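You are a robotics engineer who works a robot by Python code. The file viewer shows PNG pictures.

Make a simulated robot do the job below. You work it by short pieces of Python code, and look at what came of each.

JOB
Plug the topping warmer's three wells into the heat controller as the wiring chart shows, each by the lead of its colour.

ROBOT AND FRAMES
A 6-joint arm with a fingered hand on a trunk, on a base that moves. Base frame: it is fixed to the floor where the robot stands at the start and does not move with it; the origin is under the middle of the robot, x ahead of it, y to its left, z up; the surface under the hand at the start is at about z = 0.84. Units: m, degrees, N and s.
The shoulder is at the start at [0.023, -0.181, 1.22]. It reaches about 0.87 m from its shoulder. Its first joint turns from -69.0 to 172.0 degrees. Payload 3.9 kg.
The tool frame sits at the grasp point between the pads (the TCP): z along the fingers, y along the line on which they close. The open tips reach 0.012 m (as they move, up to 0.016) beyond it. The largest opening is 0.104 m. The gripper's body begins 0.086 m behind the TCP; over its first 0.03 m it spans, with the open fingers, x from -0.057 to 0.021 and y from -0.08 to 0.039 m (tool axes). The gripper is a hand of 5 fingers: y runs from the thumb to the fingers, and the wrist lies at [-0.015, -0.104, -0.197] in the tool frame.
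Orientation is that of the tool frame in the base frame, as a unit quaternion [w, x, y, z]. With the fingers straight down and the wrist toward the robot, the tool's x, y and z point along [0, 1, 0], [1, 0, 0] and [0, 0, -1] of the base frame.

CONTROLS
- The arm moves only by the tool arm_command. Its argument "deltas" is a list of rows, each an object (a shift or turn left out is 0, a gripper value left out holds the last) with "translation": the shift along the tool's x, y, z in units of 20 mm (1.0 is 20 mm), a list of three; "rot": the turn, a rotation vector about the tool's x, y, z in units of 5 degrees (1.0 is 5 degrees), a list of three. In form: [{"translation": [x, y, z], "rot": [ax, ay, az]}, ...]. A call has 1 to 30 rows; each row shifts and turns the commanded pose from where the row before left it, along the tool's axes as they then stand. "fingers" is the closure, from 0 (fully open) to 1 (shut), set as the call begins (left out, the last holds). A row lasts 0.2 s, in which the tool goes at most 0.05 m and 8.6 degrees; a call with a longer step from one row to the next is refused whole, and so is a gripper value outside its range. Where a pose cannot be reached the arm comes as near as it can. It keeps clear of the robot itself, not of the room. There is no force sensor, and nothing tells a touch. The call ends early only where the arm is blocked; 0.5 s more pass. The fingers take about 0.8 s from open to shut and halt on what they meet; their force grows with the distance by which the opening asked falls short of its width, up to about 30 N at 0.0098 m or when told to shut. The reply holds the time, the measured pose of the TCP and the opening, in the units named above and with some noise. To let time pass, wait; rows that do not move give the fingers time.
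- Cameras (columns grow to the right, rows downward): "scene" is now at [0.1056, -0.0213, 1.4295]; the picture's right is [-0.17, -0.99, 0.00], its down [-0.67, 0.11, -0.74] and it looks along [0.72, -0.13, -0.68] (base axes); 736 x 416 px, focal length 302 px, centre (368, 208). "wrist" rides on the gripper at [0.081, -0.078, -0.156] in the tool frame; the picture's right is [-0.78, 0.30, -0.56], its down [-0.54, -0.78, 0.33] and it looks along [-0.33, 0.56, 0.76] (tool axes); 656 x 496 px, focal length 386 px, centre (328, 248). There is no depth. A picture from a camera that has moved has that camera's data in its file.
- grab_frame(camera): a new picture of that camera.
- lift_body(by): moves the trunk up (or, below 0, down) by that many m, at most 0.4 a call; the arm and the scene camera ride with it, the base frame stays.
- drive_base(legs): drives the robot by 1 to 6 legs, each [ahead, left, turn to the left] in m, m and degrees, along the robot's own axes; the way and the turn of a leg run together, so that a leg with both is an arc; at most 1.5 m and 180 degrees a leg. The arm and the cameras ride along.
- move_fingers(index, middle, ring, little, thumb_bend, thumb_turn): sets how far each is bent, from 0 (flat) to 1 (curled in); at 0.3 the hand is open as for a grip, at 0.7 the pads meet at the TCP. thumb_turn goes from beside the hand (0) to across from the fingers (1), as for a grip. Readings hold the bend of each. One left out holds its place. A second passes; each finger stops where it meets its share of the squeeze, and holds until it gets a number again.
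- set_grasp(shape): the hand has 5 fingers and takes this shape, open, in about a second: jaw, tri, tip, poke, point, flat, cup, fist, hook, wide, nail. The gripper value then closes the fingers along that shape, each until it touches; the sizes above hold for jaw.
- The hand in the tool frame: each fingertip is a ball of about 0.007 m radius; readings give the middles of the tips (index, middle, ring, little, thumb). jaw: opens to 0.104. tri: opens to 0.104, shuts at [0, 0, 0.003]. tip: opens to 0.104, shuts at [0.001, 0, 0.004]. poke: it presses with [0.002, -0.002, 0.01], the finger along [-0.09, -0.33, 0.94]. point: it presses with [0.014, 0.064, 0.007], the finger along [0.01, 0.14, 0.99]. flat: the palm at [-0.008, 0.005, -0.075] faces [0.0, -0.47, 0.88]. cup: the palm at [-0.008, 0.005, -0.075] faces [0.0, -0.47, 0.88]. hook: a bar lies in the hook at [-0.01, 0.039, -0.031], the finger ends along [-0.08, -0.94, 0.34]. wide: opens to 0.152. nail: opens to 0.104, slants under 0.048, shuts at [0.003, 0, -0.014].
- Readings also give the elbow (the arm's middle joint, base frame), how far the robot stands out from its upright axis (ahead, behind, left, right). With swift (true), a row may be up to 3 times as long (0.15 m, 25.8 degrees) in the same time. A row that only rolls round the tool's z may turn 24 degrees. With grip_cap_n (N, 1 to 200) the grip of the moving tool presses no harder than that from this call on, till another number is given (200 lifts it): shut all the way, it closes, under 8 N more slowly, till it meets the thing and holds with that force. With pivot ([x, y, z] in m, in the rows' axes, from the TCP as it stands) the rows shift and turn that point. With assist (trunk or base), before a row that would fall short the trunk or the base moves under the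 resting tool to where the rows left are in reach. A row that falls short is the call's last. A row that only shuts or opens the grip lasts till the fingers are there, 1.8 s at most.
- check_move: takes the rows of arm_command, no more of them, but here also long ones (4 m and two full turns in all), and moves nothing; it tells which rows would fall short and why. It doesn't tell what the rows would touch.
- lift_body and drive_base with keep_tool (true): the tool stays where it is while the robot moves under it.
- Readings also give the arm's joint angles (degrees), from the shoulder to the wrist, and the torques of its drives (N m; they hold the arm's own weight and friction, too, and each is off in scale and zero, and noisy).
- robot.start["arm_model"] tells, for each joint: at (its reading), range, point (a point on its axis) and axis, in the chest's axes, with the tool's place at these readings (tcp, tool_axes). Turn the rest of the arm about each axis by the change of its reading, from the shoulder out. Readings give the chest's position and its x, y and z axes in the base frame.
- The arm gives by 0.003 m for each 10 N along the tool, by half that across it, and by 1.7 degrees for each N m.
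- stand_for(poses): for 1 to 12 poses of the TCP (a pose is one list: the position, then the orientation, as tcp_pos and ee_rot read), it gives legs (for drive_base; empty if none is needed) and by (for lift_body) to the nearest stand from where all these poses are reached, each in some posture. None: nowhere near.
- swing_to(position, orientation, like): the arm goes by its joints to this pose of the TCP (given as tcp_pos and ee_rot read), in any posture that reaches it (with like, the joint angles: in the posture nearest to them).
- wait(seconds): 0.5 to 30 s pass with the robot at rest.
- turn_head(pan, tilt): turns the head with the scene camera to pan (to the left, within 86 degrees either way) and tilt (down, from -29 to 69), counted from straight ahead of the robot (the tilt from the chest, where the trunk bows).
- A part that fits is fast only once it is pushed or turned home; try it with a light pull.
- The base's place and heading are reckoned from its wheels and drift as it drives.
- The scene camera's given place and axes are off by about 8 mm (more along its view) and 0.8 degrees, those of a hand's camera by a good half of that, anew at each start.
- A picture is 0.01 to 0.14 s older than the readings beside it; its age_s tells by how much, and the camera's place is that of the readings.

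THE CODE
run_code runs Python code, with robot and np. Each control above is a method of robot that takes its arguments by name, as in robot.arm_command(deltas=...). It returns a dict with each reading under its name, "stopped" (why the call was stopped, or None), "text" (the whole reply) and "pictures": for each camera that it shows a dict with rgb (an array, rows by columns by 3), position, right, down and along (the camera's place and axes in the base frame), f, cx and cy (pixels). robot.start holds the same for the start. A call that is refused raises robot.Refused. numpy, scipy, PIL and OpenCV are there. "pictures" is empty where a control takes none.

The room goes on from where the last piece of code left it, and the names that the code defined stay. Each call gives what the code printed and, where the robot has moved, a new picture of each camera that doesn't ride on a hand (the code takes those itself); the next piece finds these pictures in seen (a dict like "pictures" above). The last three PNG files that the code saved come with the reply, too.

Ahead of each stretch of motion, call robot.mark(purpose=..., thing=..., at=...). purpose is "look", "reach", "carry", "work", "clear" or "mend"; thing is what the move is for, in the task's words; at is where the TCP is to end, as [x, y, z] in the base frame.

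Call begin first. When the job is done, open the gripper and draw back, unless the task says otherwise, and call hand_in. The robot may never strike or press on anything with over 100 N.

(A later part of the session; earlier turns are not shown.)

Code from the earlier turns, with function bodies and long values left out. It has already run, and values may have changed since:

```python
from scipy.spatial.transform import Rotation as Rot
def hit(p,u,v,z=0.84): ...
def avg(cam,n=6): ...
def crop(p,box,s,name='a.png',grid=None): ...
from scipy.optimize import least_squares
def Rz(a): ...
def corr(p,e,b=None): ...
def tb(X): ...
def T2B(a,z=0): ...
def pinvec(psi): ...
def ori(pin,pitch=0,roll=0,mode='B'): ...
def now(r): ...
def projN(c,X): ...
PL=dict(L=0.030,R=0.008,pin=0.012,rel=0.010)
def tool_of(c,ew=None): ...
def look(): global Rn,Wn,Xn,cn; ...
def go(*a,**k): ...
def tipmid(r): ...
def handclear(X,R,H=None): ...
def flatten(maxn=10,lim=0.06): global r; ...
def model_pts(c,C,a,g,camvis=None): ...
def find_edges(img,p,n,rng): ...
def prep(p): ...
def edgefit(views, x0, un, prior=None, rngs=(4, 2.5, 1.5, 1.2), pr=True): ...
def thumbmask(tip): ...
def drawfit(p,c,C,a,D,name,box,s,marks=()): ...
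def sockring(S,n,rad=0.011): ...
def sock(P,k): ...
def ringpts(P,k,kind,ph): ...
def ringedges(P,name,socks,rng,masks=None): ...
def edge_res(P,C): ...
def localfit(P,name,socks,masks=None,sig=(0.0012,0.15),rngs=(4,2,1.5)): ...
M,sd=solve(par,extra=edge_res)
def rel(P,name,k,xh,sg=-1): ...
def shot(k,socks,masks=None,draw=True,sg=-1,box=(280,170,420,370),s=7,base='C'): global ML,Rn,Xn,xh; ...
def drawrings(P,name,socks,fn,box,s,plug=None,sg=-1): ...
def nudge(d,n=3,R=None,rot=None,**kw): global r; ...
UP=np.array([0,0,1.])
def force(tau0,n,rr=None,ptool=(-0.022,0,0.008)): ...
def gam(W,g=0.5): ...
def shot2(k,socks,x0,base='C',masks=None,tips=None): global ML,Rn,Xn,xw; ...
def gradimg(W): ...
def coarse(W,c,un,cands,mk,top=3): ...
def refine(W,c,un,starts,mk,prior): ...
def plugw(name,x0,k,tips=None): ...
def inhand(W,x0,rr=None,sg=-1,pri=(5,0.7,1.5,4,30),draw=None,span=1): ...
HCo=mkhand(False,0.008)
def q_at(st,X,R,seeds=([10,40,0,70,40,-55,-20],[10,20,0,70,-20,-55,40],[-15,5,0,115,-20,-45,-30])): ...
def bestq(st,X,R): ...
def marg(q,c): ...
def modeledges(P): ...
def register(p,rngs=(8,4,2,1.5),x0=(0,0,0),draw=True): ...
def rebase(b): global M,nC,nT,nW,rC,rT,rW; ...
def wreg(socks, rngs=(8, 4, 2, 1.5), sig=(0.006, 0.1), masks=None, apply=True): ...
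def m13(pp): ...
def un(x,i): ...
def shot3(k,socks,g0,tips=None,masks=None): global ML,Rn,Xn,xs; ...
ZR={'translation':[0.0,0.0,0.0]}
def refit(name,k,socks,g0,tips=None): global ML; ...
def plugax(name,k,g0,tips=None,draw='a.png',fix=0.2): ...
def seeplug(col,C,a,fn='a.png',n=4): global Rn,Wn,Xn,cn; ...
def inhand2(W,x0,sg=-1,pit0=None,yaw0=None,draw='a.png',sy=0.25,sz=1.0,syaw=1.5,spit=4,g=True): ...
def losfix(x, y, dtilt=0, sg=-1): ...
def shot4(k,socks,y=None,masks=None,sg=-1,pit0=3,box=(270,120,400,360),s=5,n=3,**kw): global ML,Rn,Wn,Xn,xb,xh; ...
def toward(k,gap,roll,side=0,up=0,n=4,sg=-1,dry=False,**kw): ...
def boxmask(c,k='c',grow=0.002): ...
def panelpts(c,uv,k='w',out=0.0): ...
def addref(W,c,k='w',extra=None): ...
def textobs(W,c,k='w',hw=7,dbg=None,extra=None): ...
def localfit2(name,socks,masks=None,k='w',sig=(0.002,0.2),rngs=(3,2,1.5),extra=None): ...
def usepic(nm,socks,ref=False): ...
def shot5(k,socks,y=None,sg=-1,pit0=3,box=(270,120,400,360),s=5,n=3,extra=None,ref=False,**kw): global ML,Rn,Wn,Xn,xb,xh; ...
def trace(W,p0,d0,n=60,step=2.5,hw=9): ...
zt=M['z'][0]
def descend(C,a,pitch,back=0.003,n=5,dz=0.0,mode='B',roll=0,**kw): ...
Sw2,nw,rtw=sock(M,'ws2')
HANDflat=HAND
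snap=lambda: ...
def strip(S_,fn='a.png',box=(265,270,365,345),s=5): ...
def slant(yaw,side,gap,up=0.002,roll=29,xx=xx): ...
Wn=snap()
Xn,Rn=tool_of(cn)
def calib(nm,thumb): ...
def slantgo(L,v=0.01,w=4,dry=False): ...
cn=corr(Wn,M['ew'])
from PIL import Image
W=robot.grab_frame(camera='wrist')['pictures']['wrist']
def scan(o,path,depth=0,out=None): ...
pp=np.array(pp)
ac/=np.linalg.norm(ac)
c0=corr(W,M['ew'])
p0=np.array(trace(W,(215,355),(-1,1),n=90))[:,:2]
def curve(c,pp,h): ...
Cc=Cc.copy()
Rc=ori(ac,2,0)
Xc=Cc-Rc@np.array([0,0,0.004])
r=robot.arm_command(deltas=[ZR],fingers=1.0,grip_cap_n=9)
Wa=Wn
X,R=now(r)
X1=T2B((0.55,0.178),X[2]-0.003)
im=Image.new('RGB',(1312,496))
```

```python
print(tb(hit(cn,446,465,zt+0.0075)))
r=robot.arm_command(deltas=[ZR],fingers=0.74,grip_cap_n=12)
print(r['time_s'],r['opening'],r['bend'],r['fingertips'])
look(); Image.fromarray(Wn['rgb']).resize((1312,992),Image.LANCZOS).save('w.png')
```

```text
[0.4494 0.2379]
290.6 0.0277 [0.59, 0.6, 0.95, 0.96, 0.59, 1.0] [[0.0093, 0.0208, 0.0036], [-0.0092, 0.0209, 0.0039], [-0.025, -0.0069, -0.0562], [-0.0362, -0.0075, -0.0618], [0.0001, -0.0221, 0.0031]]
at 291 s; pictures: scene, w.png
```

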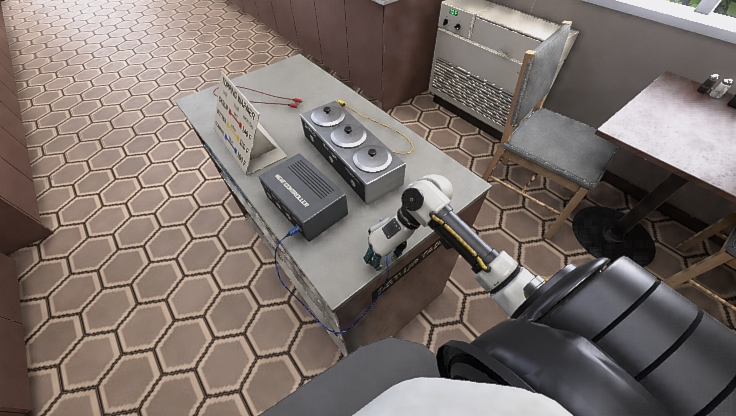

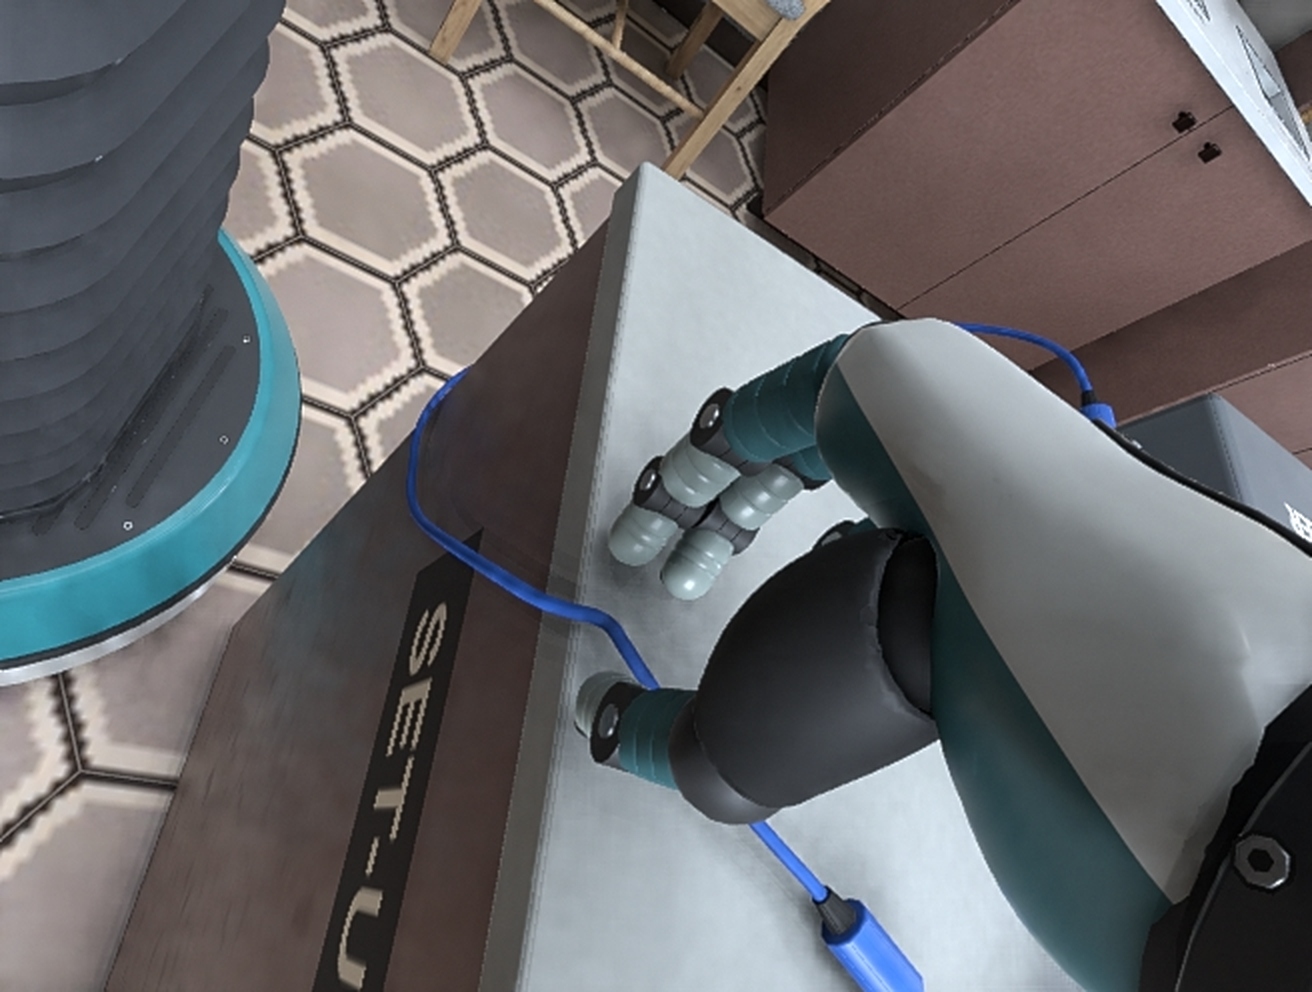

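```python
Pb=hit(cn,422,460,zt+0.0075); Pc=hit(cn,380,414,zt+0.003)
a=hit(cn,448,490,zt+0.0075)-Pb; a[2]=0; a/=np.linalg.norm(a); C=Pb+a*0.01375
psi=lambda a: np.degrees(np.arctan2(a@(T2B((1,0))-T2B((0,0))),a@(T2B((0,1))-T2B((0,0)))))
print(tb(C),psi(a),psi(pinvec(-76)))
Rg=ori(a,2,0); Xg=C+UP*0.0-Rg@np.array([-0.003,0,0.0035])
X,R=now(r)
robot.mark(purpose='reach',thing='blue plug',at=list(map(float,Xg)))
go([(X+UP*0.03+0.15*(Xg-X),R),(Xg+UP*0.028,Rg)],v=0.025,w=6)
res=seeplug('blue',C,a); print(res)
```

```text
[0.4573 0.2442] -57.30256508359501 -76.0
rows 8 ikerr 0.1 arm (0.111, 'warmer', 'wrist', 8) hand (0.005, 'table', 'thumb', 0) 
 qmin [ -4.  31.   0.  93.  64. -89. -72.] qmax [ 10.  34.   0. 109.  69. -83. -62.] dqmax 4.0
{'stopped': None, 'time_s': 293.1, 'tcp_pos': [0.8075, 0.2209, 0.8804], 'ee_rot': [0.006, 0.932, 0.362, -0.015], 'opening': 0.0284, 'bend': [0.59, 0.6, 0.95, 0.96, 0.59, 1.0], 'joint angles': [10.1, 31.3, 0.0, 93.3, 63.2, -83.3, -61.5], 'joint torques': [8.55, 7.98, 0.26, 4.42, -0.21, 0.46, 0.04], 'chest position': [1.2727, 0.5376, 1.342]}
!! ["joints allow a turn about the tool's z of: [190.0, -50.0]"]
 err mm [-1.1 -2.1 -0.7] deg [ 0.09 -0.12  0.22]
plug [0.8012 0.2286 0.8495] psi -85.0 L 0.0276 R 0.0073 med 0.69 100
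in tool [ -1.  -10.6  30.5] [-0.887  0.462  0.029]
(array([0.8012, 0.2286, 0.8495]), array([-0.3435, -0.9391,  0.    ]))
at 293 s; pictures: scene, a.png
```

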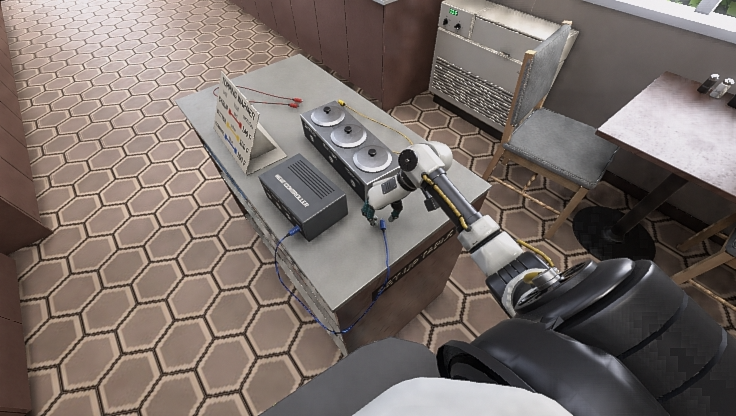

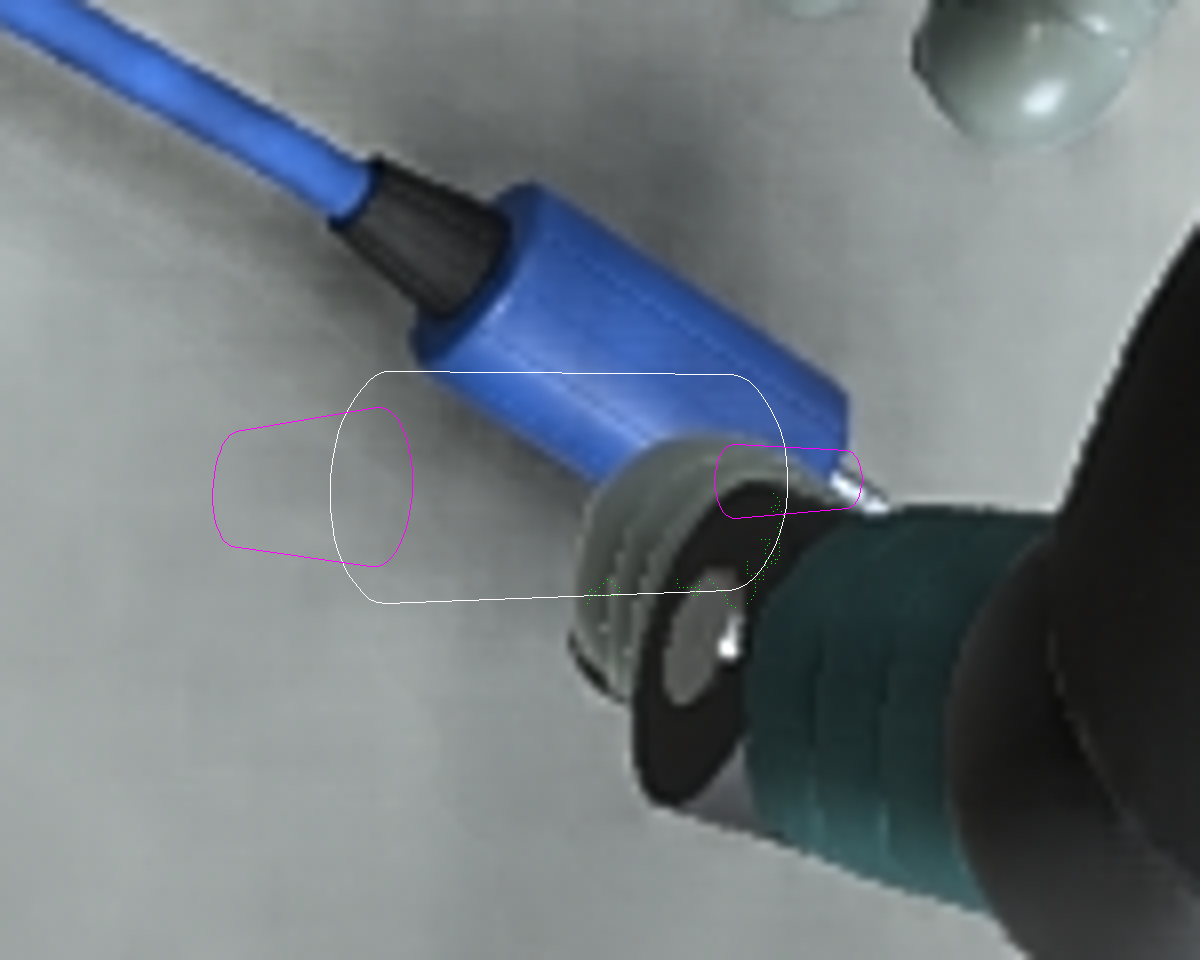

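```python
print(PL if 'PL' in globals() else None)
from scipy.spatial import ConvexHull
def cyl(C,a,s0,s1,r0,r1,n=48):
    e1=np.cross(a,[0,0,1.]); 
    if np.linalg.norm(e1)<1e-3: e1=np.cross(a,[1.,0,0])
    e1/=np.linalg.norm(e1); e2=np.cross(a,e1); t=np.linspace(0,2*np.pi,n,endpoint=False)
    c=np.cos(t)[:,None]*e1+np.sin(t)[:,None]*e2
    return np.vstack([C+a*s0+r0*c,C+a*s1+r1*c])
def bodypts(C,a):
    return np.vstack([cyl(C,a,-0.01375,0.01375,0.0067,0.0067),cyl(C,a,-0.01295,0.01295,0.0075,0.0075)])
def H2(c,P):
    q=projN(c,P); return q[ConvexHull(q).vertices]
def sdH(H,Q):
    A=H; B=np.roll(H,-1,0); d=B-A
    t=np.clip(((Q[:,None]-A)*d).sum(-1)/(d*d).sum(-1),0,1); D=np.linalg.norm(Q[:,None]-(A+t[...,None]*d),axis=-1).min(1)
    cr=d[:,0]*(Q[:,None,1]-A[:,1])-d[:,1]*(Q[:,None,0]-A[:,0]); ins=(cr>=0).all(1)|(cr<=0).all(1)
    return np.where(ins,-D,D)
from PIL import ImageDraw
def drawP(Wp,c,C,a,box,s,fn='a.png',pts=(),g=1.0):
    im=Image.fromarray((255*(np.clip(Wp['rgb'],0,255)/255.)**g).astype(np.uint8)).crop(box).resize(((box[2]-box[0])*s,(box[3]-box[1])*s),Image.BICUBIC); d=ImageDraw.Draw(im)
    f=lambda q:[((u-box[0]+0.5)*s,(v-box[1]+0.5)*s) for u,v in q]
    if C is not None:
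        for P,colr in ((bodypts(C,a),'white'),(cyl(C,a,-0.0235,-0.01375,0.0031,0.005),'magenta'),(cyl(C,a,0.01375,0.02175,0.0022,0.0022),'lime')):
            H=H2(c,P); d.line(f(np.vstack([H,H[:1]])),fill=colr)
    for u,v in f(pts): d.ellipse((u-3,v-3,u+3,v+3),outline='red')
    im.save(fn)
u0,v0=projN(cn,res[0][None])[0].astype(int); print(u0,v0)
box=(u0-70,v0-60,u0+80,v0+60)
cv=lambda L,box,s: np.array([(box[0]+x/s-0.5,box[1]+y/s-0.5) for x,y in L])
Q=cv([(545,189),(640,253),(740,320),(835,386),(432,371),(510,424),(590,479),(413,343),(522,183),(850,410),(848,440)],box,8)
def fitT(c,Q,C0,a0,Qc=None):
    def un(x): return np.array([x[0],x[1],zt+0.0075]),Rz(x[2])@a0
    def f(x):
        C,a=un(x); o=list(sdH(H2(c,bodypts(C,a)),Q))
        if Qc is not None: o+=list(sdH(H2(c,cyl(C,a,-0.0235,-0.01375,0.0031,0.005)),Qc))
        return o
    s=least_squares(f,[C0[0],C0[1],0],x_scale=[1e-3,1e-3,1],diff_step=None,loss='soft_l1'); print('res',np.round(s.fun,2)); return un(s.x)
Cp,ap=fitT(cn,Q,C,a,cv([(377,157),(330,222)],box,8))
print(tb(Cp),psi(ap),Rn.T@(Cp-Xn)*1000,Rn.T@ap)
drawP(Wn,cn,Cp,ap,box,8,pts=Q)
```

```text
{'L': 0.0276, 'R': 0.0073, 'pin': 0.0095, 'rel': 0.0097}
286 341
res [-0.92 -0.75 -0.31 -0.14 -0.57 -0.54 -0.44  0.28  0.45  0.42  0.25 -0.03
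  0.56]
[0.457  0.2442] -53.69206228462956 [-2.6731 -1.4076 30.4012] [-0.9973 -0.0659  0.031 ]
at 293 s; pictures: a.png
```

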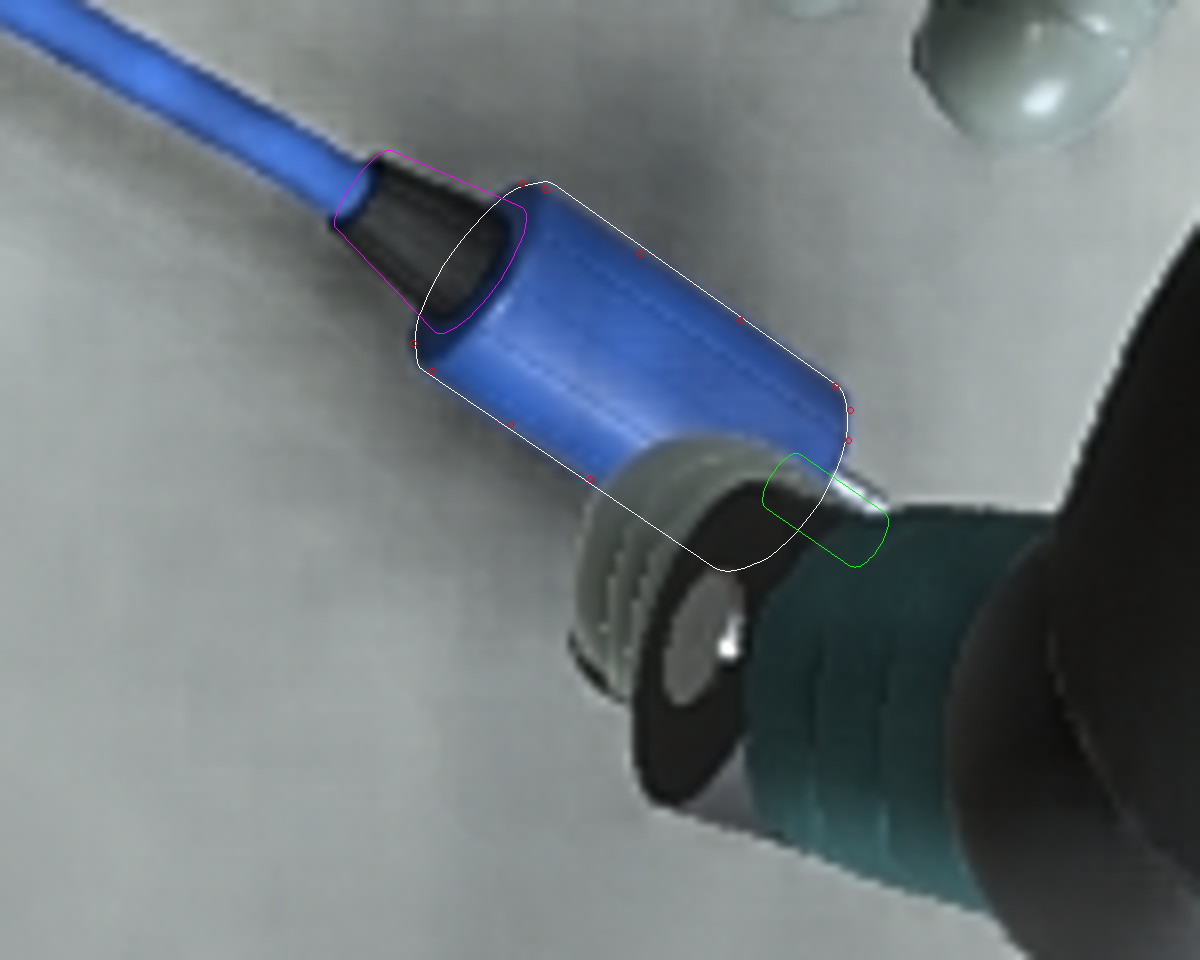

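```python
Hs,Hn=HANDflat; Hn=np.array(Hn)
idx=Hs[Hn=='index'].copy(); idx[:,0]=np.linspace(0.006,0.0093,len(idx))
mid=Hs[Hn=='index'].copy(); mid[:,0]=np.linspace(-0.011,-0.0092,len(mid))
keep=~np.isin(Hn,['index','middle'])
HTRI=(np.vstack([Hs[keep],idx,mid]),list(Hn[keep])+['index']*len(idx)+['middle']*len(mid))
def holdpose(S,n,gap,roll,xh,yaw=0,side=0,up=0,pit=0):
    """TCP pose so that pin tip is `gap` before socket S (panel normal n, outward); xh=(centre in tool [m], axis in tool)"""
    Ct,at=xh; rt_=np.cross(-n,UP); a=Rz(yaw)@(-n); a=a*np.cos(np.radians(pit))+UP*np.sin(np.radians(pit))
    tip=S+n*gap+rt_*side+UP*up; Cw=tip-a*0.02175
    R0=ori(Rz(yaw)@(-n),0,roll)
    v=R0@at; ax=np.cross(v,a); s=np.linalg.norm(ax)
    R=(Rot.from_rotvec(ax/s*np.arctan2(s,v@a)).as_matrix()@R0) if s>1e-9 else R0
    return Cw-R@Ct,R
print(Sw2,nw,rtw,np.cross(-nw,UP),tb(Sw2))
for pit in (0,2,4):
    at=np.array([-np.cos(np.radians(pit)),0,np.sin(np.radians(pit))]); xh_=(np.array([-0.0015,0,0.004]),at)
    for roll in (25,29,33):
        for gap in (0.003,-0.001,-0.008):
            X_,R_=holdpose(Sw2,nw,gap,roll,xh_); h=handclear(X_,R_,HTRI)
            print(pit,roll,gap,{k:v for k,v in h.items() if v[1]<14})
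```

```text
[0.7522 0.0764 0.8803] [ 0.9434 -0.3316  0.    ] [0.3316 0.9434 0.    ] [ 0.3316  0.9434 -0.    ] [0.3036 0.2588]
0 25 0.003 {np.str_('little'): ('lids', 8), 'middle': ('warmer', 6), np.str_('ring'): ('warmer', 5), np.str_('thumb'): ('warmer', 11)}
0 25 -0.001 {np.str_('little'): ('lids', 6), 'middle': ('warmer', 2), np.str_('ring'): ('warmer', 5), np.str_('thumb'): ('warmer', 7)}
0 25 -0.008 {'index': ('warmer', 13), np.str_('little'): ('lids', 3), 'middle': ('warmer', -5), np.str_('ring'): ('warmer', 5), np.str_('thumb'): ('warmer', 0)}
0 29 0.003 {np.str_('little'): ('lids', 8), 'middle': ('warmer', 6), np.str_('ring'): ('warmer', 10), np.str_('thumb'): ('warmer', 11)}
0 29 -0.001 {np.str_('little'): ('lids', 6), 'middle': ('warmer', 2), np.str_('ring'): ('warmer', 10), np.str_('thumb'): ('warmer', 7)}
0 29 -0.008 {'index': ('warmer', 13), np.str_('little'): ('lids', 3), 'middle': ('warmer', -5), np.str_('ring'): ('warmer', 10), np.str_('thumb'): ('warmer', 0)}
0 33 0.003 {np.str_('little'): ('lids', 8), 'middle': ('warmer', 6), np.str_('palm'): ('warmer', 12), np.str_('thumb'): ('warmer', 11)}
0 33 -0.001 {np.str_('little'): ('lids', 6), 'middle': ('warmer', 2), np.str_('palm'): ('warmer', 12), np.str_('ring'): ('lids', 13), np.str_('thumb'): ('warmer', 7)}
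0 33 -0.008 {'index': ('warmer', 13), np.str_('little'): ('lids', 4), 'middle': ('warmer', -5), np.str_('palm'): ('warmer', 12), np.str_('ring'): ('lids', 12), np.str_('thumb'): ('warmer', 0)}
2 25 0.003 {np.str_('little'): ('lids', 9), 'middle': ('warmer', 8), np.str_('ring'): ('warmer', 6), np.str_('thumb'): ('ctrl', 11)}
2 25 -0.001 {np.str_('little'): ('lids', 8), 'middle': ('warmer', 4), np.str_('ring'): ('warmer', 6), np.str_('thumb'): ('warmer', 9)}
2 25 -0.008 {np.str_('little'): ('lids', 5), 'middle': ('warmer', -3), np.str_('ring'): ('warmer', 6), np.str_('thumb'): ('warmer', 2)}
2 29 0.003 {np.str_('little'): ('lids', 10), 'middle': ('warmer', 8), np.str_('ring'): ('warmer', 11), np.str_('thumb'): ('ctrl', 11)}
2 29 -0.001 {np.str_('little'): ('lids', 8), 'middle': ('warmer', 4), np.str_('ring'): ('warmer', 11), np.str_('thumb'): ('warmer', 9)}
2 29 -0.008 {np.str_('little'): ('lids', 5), 'middle': ('warmer', -3), np.str_('ring'): ('warmer', 11), np.str_('thumb'): ('warmer', 2)}
2 33 0.003 {np.str_('little'): ('lids', 10), 'middle': ('warmer', 8), np.str_('palm'): ('warmer', 13), np.str_('thumb'): ('ctrl', 12)}
2 33 -0.001 {np.str_('little'): ('lids', 8), 'middle': ('warmer', 4), np.str_('palm'): ('warmer', 13), np.str_('thumb'): ('warmer', 9)}
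2 33 -0.008 {np.str_('little'): ('lids', 6), 'middle': ('warmer', -3), np.str_('palm'): ('warmer', 13), np.str_('ring'): ('lids', 13), np.str_('thumb'): ('warmer', 2)}
4 25 0.003 {np.str_('little'): ('lids', 11), 'middle': ('warmer', 9), np.str_('ring'): ('warmer', 7), np.str_('thumb'): ('ctrl', 8)}
4 25 -0.001 {np.str_('little'): ('lids', 10), 'middle': ('warmer', 5), np.str_('ring'): ('warmer', 7), np.str_('thumb'): ('warmer', 12)}
4 25 -0.008 {np.str_('little'): ('lids', 7), 'middle': ('warmer', -2), np.str_('ring'): ('warmer', 7), np.str_('thumb'): ('warmer', 5)}
4 29 0.003 {np.str_('little'): ('lids', 13), 'middle': ('warmer', 9), np.str_('ring'): ('warmer', 12), np.str_('thumb'): ('ctrl', 9)}
4 29 -0.001 {np.str_('little'): ('lids', 11), 'middle': ('warmer', 5), np.str_('ring'): ('warmer', 12), np.str_('thumb'): ('warmer', 12)}
4 29 -0.008 {np.str_('little'): ('lids', 7), 'middle': ('warmer', -2), np.str_('ring'): ('warmer', 12), np.str_('thumb'): ('warmer', 5)}
4 33 0.003 {np.str_('little'): ('lids', 13), 'middle': ('warmer', 9), np.str_('thumb'): ('ctrl', 9)}
4 33 -0.001 {np.str_('little'): ('lids', 11), 'middle': ('warmer', 5), np.str_('palm'): ('warmer', 13), np.str_('thumb'): ('warmer', 12)}
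4 33 -0.008 {np.str_('little'): ('lids', 7), 'middle': ('warmer', -2), np.str_('palm'): ('warmer', 13), np.str_('thumb'): ('warmer', 5)}
at 293 s; pictures: none, as the robot has not moved
```

```python
Rg=ori(ap,2,0); Xg=Cp-Rg@np.array([-0.0015,-0.0005,0.002])
robot.mark(purpose='reach',thing='blue plug',at=list(map(float,Xg)))
Xt=Xg+UP*0.0035
look()
nudge(Xt-Xn,n=5,rot=np.degrees(Rot.from_matrix(Rg@Rn.T).as_rotvec()),fingers=0.77)
print(r['time_s'],r['tcp_pos'],Xt,r['opening'],r['fingertips'])
Wn=avg('wrist',3); cn=corr(Wn,M['ew']); Xn,Rn=tool_of(cn)
print(Rn.T@(Cp-Xn)*1000,Rn.T@ap)
drawP(Wn,cn,Cp,ap,(255,240,405,360),8,g=0.75)
```

```text
295.0 None 0.0248 [8.5, 8.5, 0.05, 4.53, -0.11, 0.52, 0.04] [0.0094, 0.0189, 0.004] [-0.0004, -0.0202, 0.0032] []
295.0 [0.8065, 0.2222, 0.8548] [0.8077 0.2212 0.8552] 0.0248 [[0.0094, 0.0189, 0.004], [-0.009, 0.0191, 0.0042], [-0.025, -0.0069, -0.0562], [-0.0368, -0.0079, -0.0622], [-0.0004, -0.0202, 0.0032]]
[-1.6576  0.3506  5.2585] [-0.999   0.0065  0.0433]
at 295 s; pictures: scene, a.png
```

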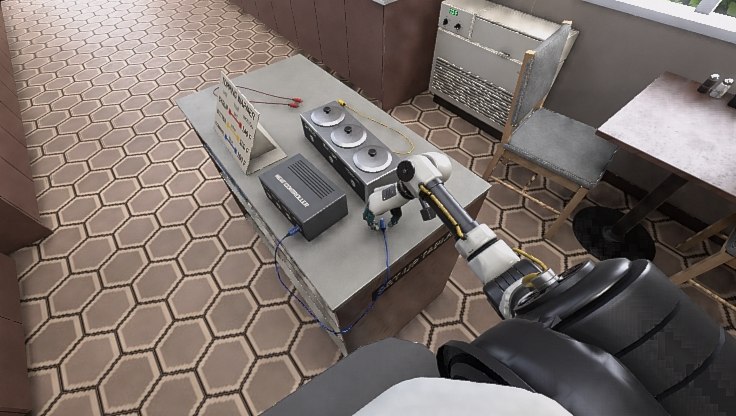

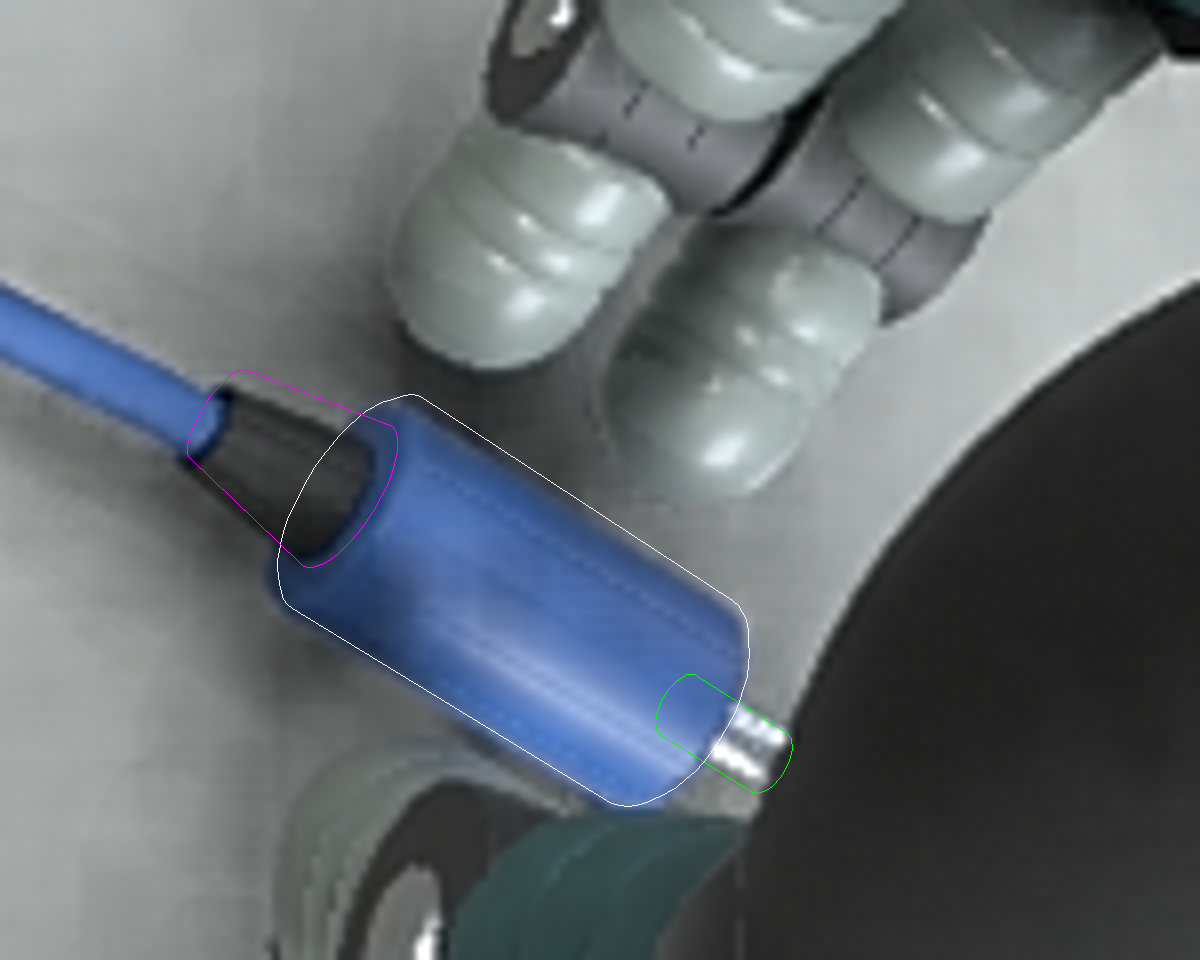

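```python
robot.mark(purpose='reach',thing='blue plug',at=list(map(float,Xg)))
nudge(np.array([0,0,-0.0033]),n=3,fingers=0.83,grip_cap_n=15)
print(r['time_s'],r['tcp_pos'],r['opening'],r['fingertips'])
Wa=avg('wrist',2)
r=robot.arm_command(deltas=[ZR],fingers=1.0,grip_cap_n=15)
print(r['time_s'],r['tcp_pos'],r['opening'],r['bend'],r['fingertips'])
Wn=avg('wrist',2)
def multi(L,box,s,fn='a.png',g=0.75,cols=3):
    w,h=(box[2]-box[0])*s,(box[3]-box[1])*s; cols=min(cols,len(L)); rows=(len(L)+cols-1)//cols
    im=Image.new('RGB',(w*cols,h*rows))
    for i,p in enumerate(L):
        a=p['rgb'] if isinstance(p,dict) else p
        im.paste(Image.fromarray((255*(np.clip(a,0,255)/255.)**g).astype(np.uint8)).crop(box).resize((w,h),Image.BICUBIC),((i%cols)*w,(i//cols)*h))
    im.save(fn)
multi([Wa,Wn],(265,250,375,360),7)
```

```text
296.1 None 0.0184 [8.13, 8.4, 0.15, 4.29, -0.11, 0.32, 0.05] [0.0078, 0.0147, 0.0026] [0.0005, -0.0105, 0.0007] []
296.1 [0.8053, 0.222, 0.8518] 0.0184 [[0.0078, 0.0147, 0.0026], [-0.0094, 0.0144, 0.0028], [-0.0247, -0.007, -0.0588], [-0.0361, -0.008, -0.0649], [0.0005, -0.0105, 0.0007]]
296.8 [0.8056, 0.2221, 0.8522] 0.0161 [0.65, 0.66, 1.0, 1.0, 0.65, 1.0] [[0.0079, 0.0139, 0.0026], [-0.0089, 0.0131, 0.0033], [-0.0248, -0.0069, -0.0646], [-0.0364, -0.0064, -0.0695], [0.0005, -0.0105, 0.0007]]
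at 297 s; pictures: scene, a.png
```

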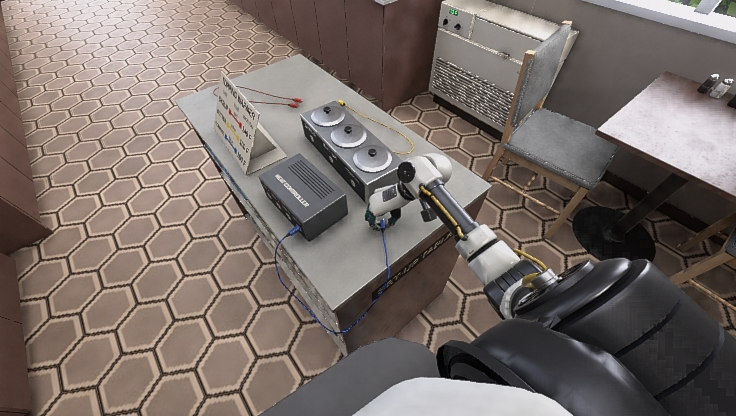

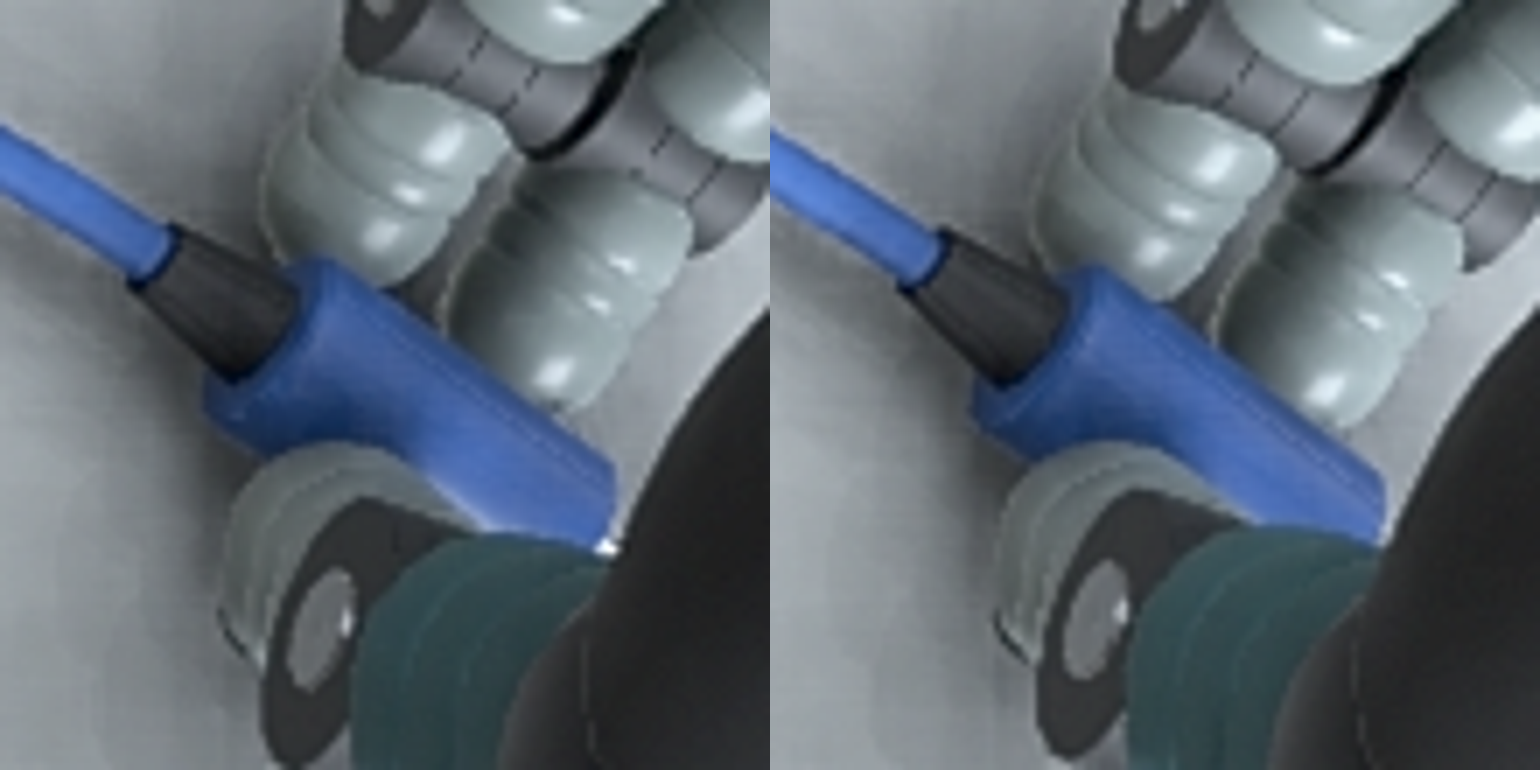

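```python
sw=np.array([(-0.025,-0.005,-0.06),(-0.0265,0.008,-0.026),(-0.027,0.02,-0.012),(-0.028,0.035,-0.003),(-0.028,0.06,0),(-0.031,0.079,-0.013),(-0.0327,0.098,-0.024),(-0.036,-0.008,-0.062),(-0.038,0.004,-0.035),(-0.04,0.03,-0.019),(-0.043,0.057,-0.019),(-0.05,0.065,-0.029),(-0.052,0.074,-0.035),(-0.046,0.04,-0.05),(-0.048,0.05,-0.04)])
HSW=(np.vstack([HTRI[0],np.c_[sw,np.full(len(sw),0.01)]]),HTRI[1]+['sweep']*len(sw))
xh=(np.array([-0.0018,0.0008,0.0035]),np.array([-0.999,0,0.04])/np.linalg.norm([0.999,0.04]))
for side,yaw,gap,up in [(0.14,42,0.012,0.004),(0.125,38,0.008,0.004),(0.11,35,0.005,0.003),(0.085,32,0.003,0.002),(0.06,30,0.003,0.002),(0.045,27,0.003,0.002),(0.03,18,0.003,0.002),(0.015,10,0.003,0.002),(0,3,0.003,0.0),(0,0,0.003,0)]:
    X_,R_=holdpose(Sw2,nw,gap,29,xh,yaw,side,up); h=handclear(X_,R_,HSW)
    print(side,yaw,np.round(tb(X_),3),round(X_[2]-zt,3),{str(k):v for k,v in h.items() if v[1]<16})
print(psi(-nw))
```

```text
0.14 42 [0.459 0.219] 0.045 {}
0.125 38 [0.443 0.223] 0.045 {'sweep': ('warmer', 10)}
0.11 35 [0.427 0.226] 0.044 {'sweep': ('warmer', 1)}
0.085 32 [0.401 0.23 ] 0.043 {'little': ('warmer', 15), 'sweep': ('warmer', -13)}
0.06 30 [0.376 0.231] 0.043 {'index': ('ctrl', 14), 'little': ('warmer', 15), 'middle': ('warmer', 9), 'sweep': ('warmer', -13), 'thumb': ('warmer', 15)}
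0.045 27 [0.36  0.232] 0.043 {'little': ('lids', 14), 'middle': ('warmer', 9), 'sweep': ('warmer', -24), 'thumb': ('warmer', 7)}
0.03 18 [0.341 0.231] 0.043 {'little': ('lids', 13), 'middle': ('warmer', 10), 'sweep': ('warmer', -24), 'thumb': ('warmer', 5)}
0.015 10 [0.323 0.231] 0.043 {'little': ('lids', 12), 'middle': ('warmer', 10), 'ring': ('warmer', 13), 'sweep': ('warmer', -23), 'thumb': ('warmer', 8)}
0 3 [0.305 0.232] 0.041 {'little': ('lids', 10), 'middle': ('warmer', 9), 'ring': ('warmer', 10), 'sweep': ('warmer', -22), 'thumb': ('warmer', 11)}
0 0 [0.304 0.232] 0.041 {'little': ('lids', 10), 'middle': ('warmer', 8), 'ring': ('warmer', 10), 'sweep': ('warmer', -23), 'thumb': ('ctrl', 11)}
4.297352146944291
at 297 s; pictures: none, as the robot has not moved
```

```python
HAND=HTRI
X,R=now(r)
X1,R1=holdpose(Sw2,nw,0.012,29,xh,42,0.14,0.006)
robot.mark(purpose='carry',thing='blue plug',at=list(map(float,holdpose(Sw2,nw,0.003,29,xh,0,0,0)[0])))
go([(X+UP*0.014,R),(X1,R1)],v=0.01,w=5)
print(r['time_s'],r['opening'],r['bend'],r['fingertips'])
G=[Wn,snap()]
for i in range(10):
    r=robot.move_fingers(ring=0,little=0)
    print(r['time_s'],r['opening'],r['bend'],r['fingertips'][0],r['fingertips'][1],r['fingertips'][4])
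    if i%2==1: G.append(snap())
    if max(r['bend'][2:4])<0.07 or r['opening']<0.008: break
G.append(snap())
multi(G,(265,250,375,360),4,cols=4)
```

```text
rows 11 ikerr 0.1 arm (0.096, 'warmer', 'wrist', 0) hand (-0.001, 'table', 'index', 0) 
 qmin [ -9.  29.   0.  89.  60. -79. -67.] qmax [  9.  42.   0.  98.  97. -42. -58.] dqmax 5.0
{'stopped': None, 'time_s': 299.9, 'tcp_pos': [0.831, 0.2158, 0.8896], 'ee_rot': [0.249, 0.95, 0.184, 0.031], 'opening': 0.0143, 'bend': [0.66, 0.66, 1.0, 1.0, 0.65, 1.0], 'joint angles': [-8.9, 42.3, 0.0, 99.4, 96.3, -41.4, -65.4], 'joint torques': [6.04, 9.82, 0.19, 3.74, 0.05, 0.48, 0.06], 'chest position': [1.2722, 0.5388, 1.342]}
!! ["joints allow a turn about the tool's z of: [180.0, -100.0]"]
 err mm [0.1 0.  0.7] deg [ 0.05 -0.12 -0.09]
299.9 0.0143 [0.66, 0.66, 1.0, 1.0, 0.65, 1.0] [[0.0089, 0.0132, 0.0027], [-0.0096, 0.0128, 0.004], [-0.0247, -0.004, -0.0664], [-0.0365, -0.005, -0.0698], [0.0006, -0.011, 0.0021]]
301.5 0.0095 [0.67, 0.66, 0.92, 0.93, 0.66, 1.0] [0.0089, 0.0132, 0.0027] [-0.0096, 0.0128, 0.004] [-0.0004, -0.0102, 0.0025]
302.8 0.0085 [0.67, 0.66, 0.8, 0.84, 0.66, 1.0] [0.0089, 0.0132, 0.0027] [-0.0096, 0.0128, 0.004] [0.0008, -0.0086, 0.0021]
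304.3 0.0 [0.7, 0.71, 0.66, 0.72, 0.68, 1.0] [0.0075, 0.0092, 0.0018] [-0.009, 0.0057, 0.0012] [0.0009, -0.0006, -0.0018]
at 304 s; pictures: scene, a.png
```

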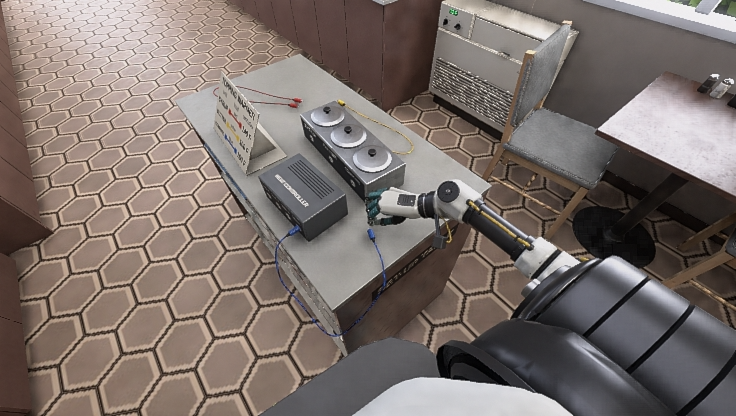

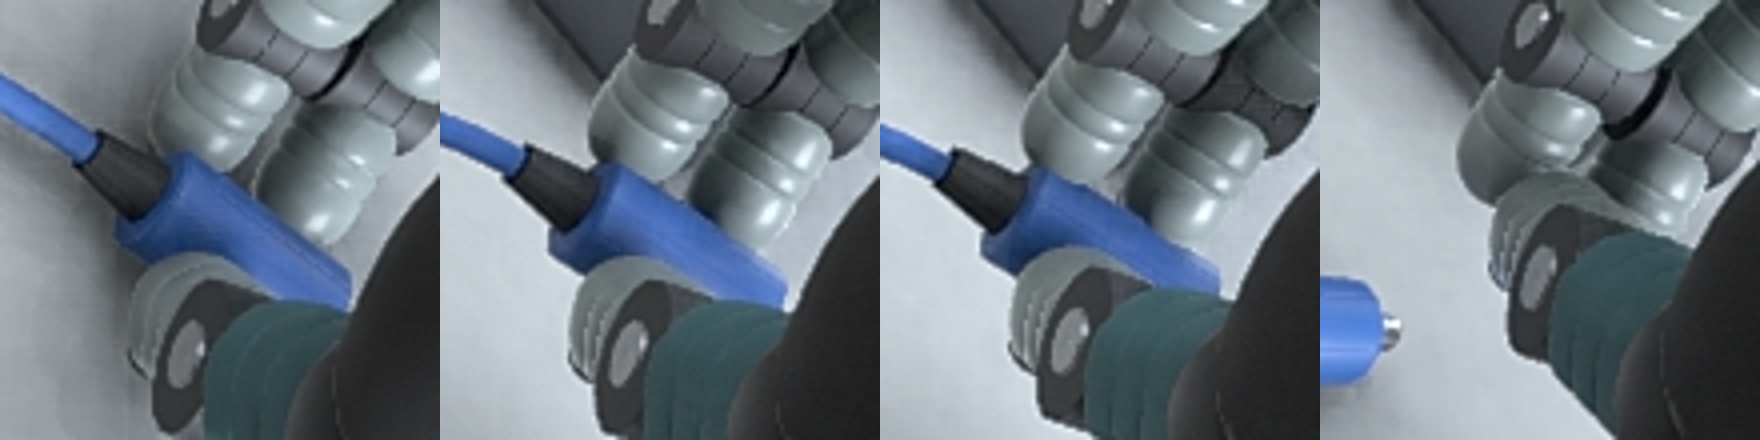

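```python
Wn=avg('wrist',3); cn=corr(Wn,M['ew']); Xn,Rn=tool_of(cn)
print(r['fingertips'])
drawP(Wn,cn,None,None,(170,270,330,390),8)
```

```text
[[0.0075, 0.0092, 0.0018], [-0.009, 0.0057, 0.0012], [-0.0282, 0.0227, -0.015], [-0.0393, 0.0128, -0.0263], [0.0009, -0.0006, -0.0018]]
at 304 s; pictures: a.png
```

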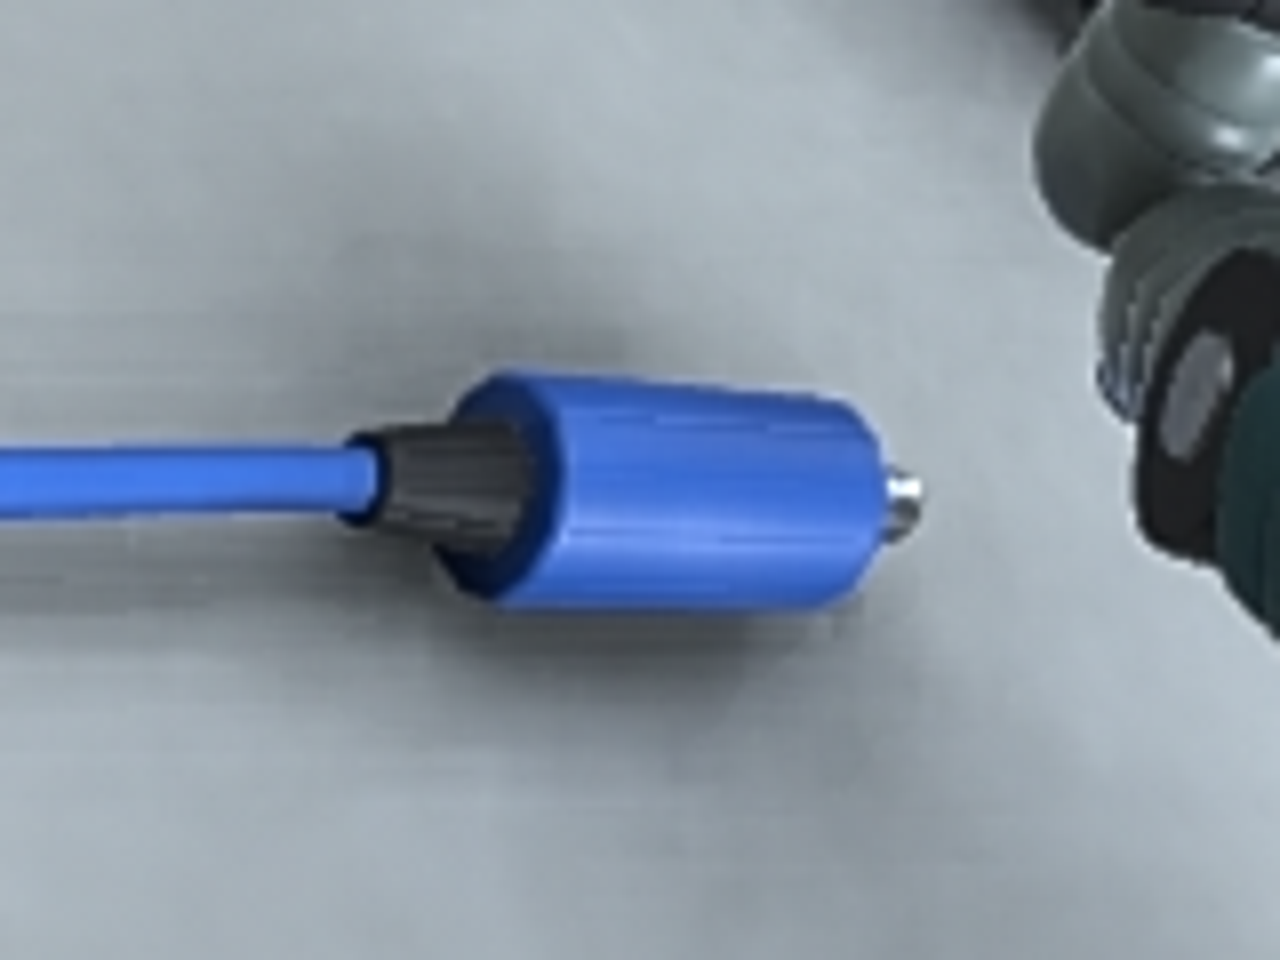

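```python
box=(170,270,330,390)
Q=cv([(520,372),(640,380),(740,390),(835,399),(872,440),(886,490),(868,575),(820,608),(680,609),(510,608),(470,590),(440,550),(470,395)],box,8)
C=hit(cn,170+680/8,270+490/8,zt+0.0075)
Cp,ap=fitT(cn,Q,C,pinvec(-75),cv([(365,434),(352,524)],box,8))
print(tb(Cp),psi(ap),Rn.T@(Cp-Xn)*1000,Rn.T@ap)
Rg=ori(ap,4,0); Xh=Cp-Rg@np.array([-0.002,0,0.0035])+UP*0.03
robot.mark(purpose='mend',thing='blue plug',at=list(map(float,Xh-UP*0.03)))
HAND=HCo
go([(Xh,Rg)],v=0.02,w=7)
r=robot.set_grasp(shape='nail'); print(r['time_s'],r['opening'],r['bend'],r['fingertips'])
r=robot.arm_command(deltas=[ZR],fingers=0.75,grip_cap_n=12); print(r['time_s'],r['opening'],r['bend'],r['fingertips'])
Wn=avg('wrist',3); cn=corr(Wn,M['ew']); Xn,Rn=tool_of(cn)
print(Rn.T@(Cp-Xn)*1000,Rn.T@ap)
drawP(Wn,cn,Cp,ap,(230,220,430,380),6,g=0.75)
```

```text
res [-0.4  -0.21 -0.42 -0.35 -0.59 -0.18  0.3  -0.44 -0.33 -0.22 -0.65  0.2
  0.29 -0.26 -0.44]
[0.4614 0.2008] -68.49554494180626 [ 16.0022 -11.9982  37.786 ] [-0.848   0.4497  0.2804]
rows 8 ikerr 0.1 arm (0.106, 'table', 'wrist', 0) hand (0.026, 'table', 'thumb', 0) 
 qmin [ -9.  26.   0.  96.  61. -90. -69.] qmax [ 10.  42.   0.  99.  97. -42. -63.] dqmax 8.0
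{'stopped': None, 'time_s': 306.6, 'tcp_pos': [0.8513, 0.2142, 0.8828], 'ee_rot': [0.017, 0.892, 0.451, -0.032], 'opening': 0.0, 'bend': [0.7, 0.71, 0.25, 0.3, 0.78, 1.0], 'joint angles': [10.0, 25.8, 0.0, 97.2, 60.2, -89.8, -68.8], 'joint torques': [8.55, 6.98, 0.2, 4.51, -0.07, 0.44, 0.05], 'chest position': [1.2728, 0.5378, 1.3404]}
!! ["joints allow a turn about the tool's z of: [90.0, -30.0]"]
 err mm [ 0.7 -1.2 -0.3] deg [-0.17  0.02  0.22]
307.5 0.0922 [0.32, 0.92, 0.93, 0.92, 0.34, 0.98] [[0.0009, 0.057, 0.0025], [-0.0088, -0.0049, -0.0444], [-0.0255, -0.0068, -0.0516], [-0.0365, -0.0074, -0.0558], [-0.0001, -0.0562, 0.0023]]
310.3 0.0263 [0.71, 0.93, 0.95, 0.96, 0.5, 1.0] [[0.0016, 0.0197, -0.0142], [-0.0083, -0.0035, -0.0471], [-0.0251, -0.0072, -0.055], [-0.0373, -0.0079, -0.0618], [0.0028, -0.021, -0.0147]]
[-1.3354 -2.9126 31.3905] [-0.9975 -0.0042  0.0712]
at 310 s; pictures: scene, a.png
```

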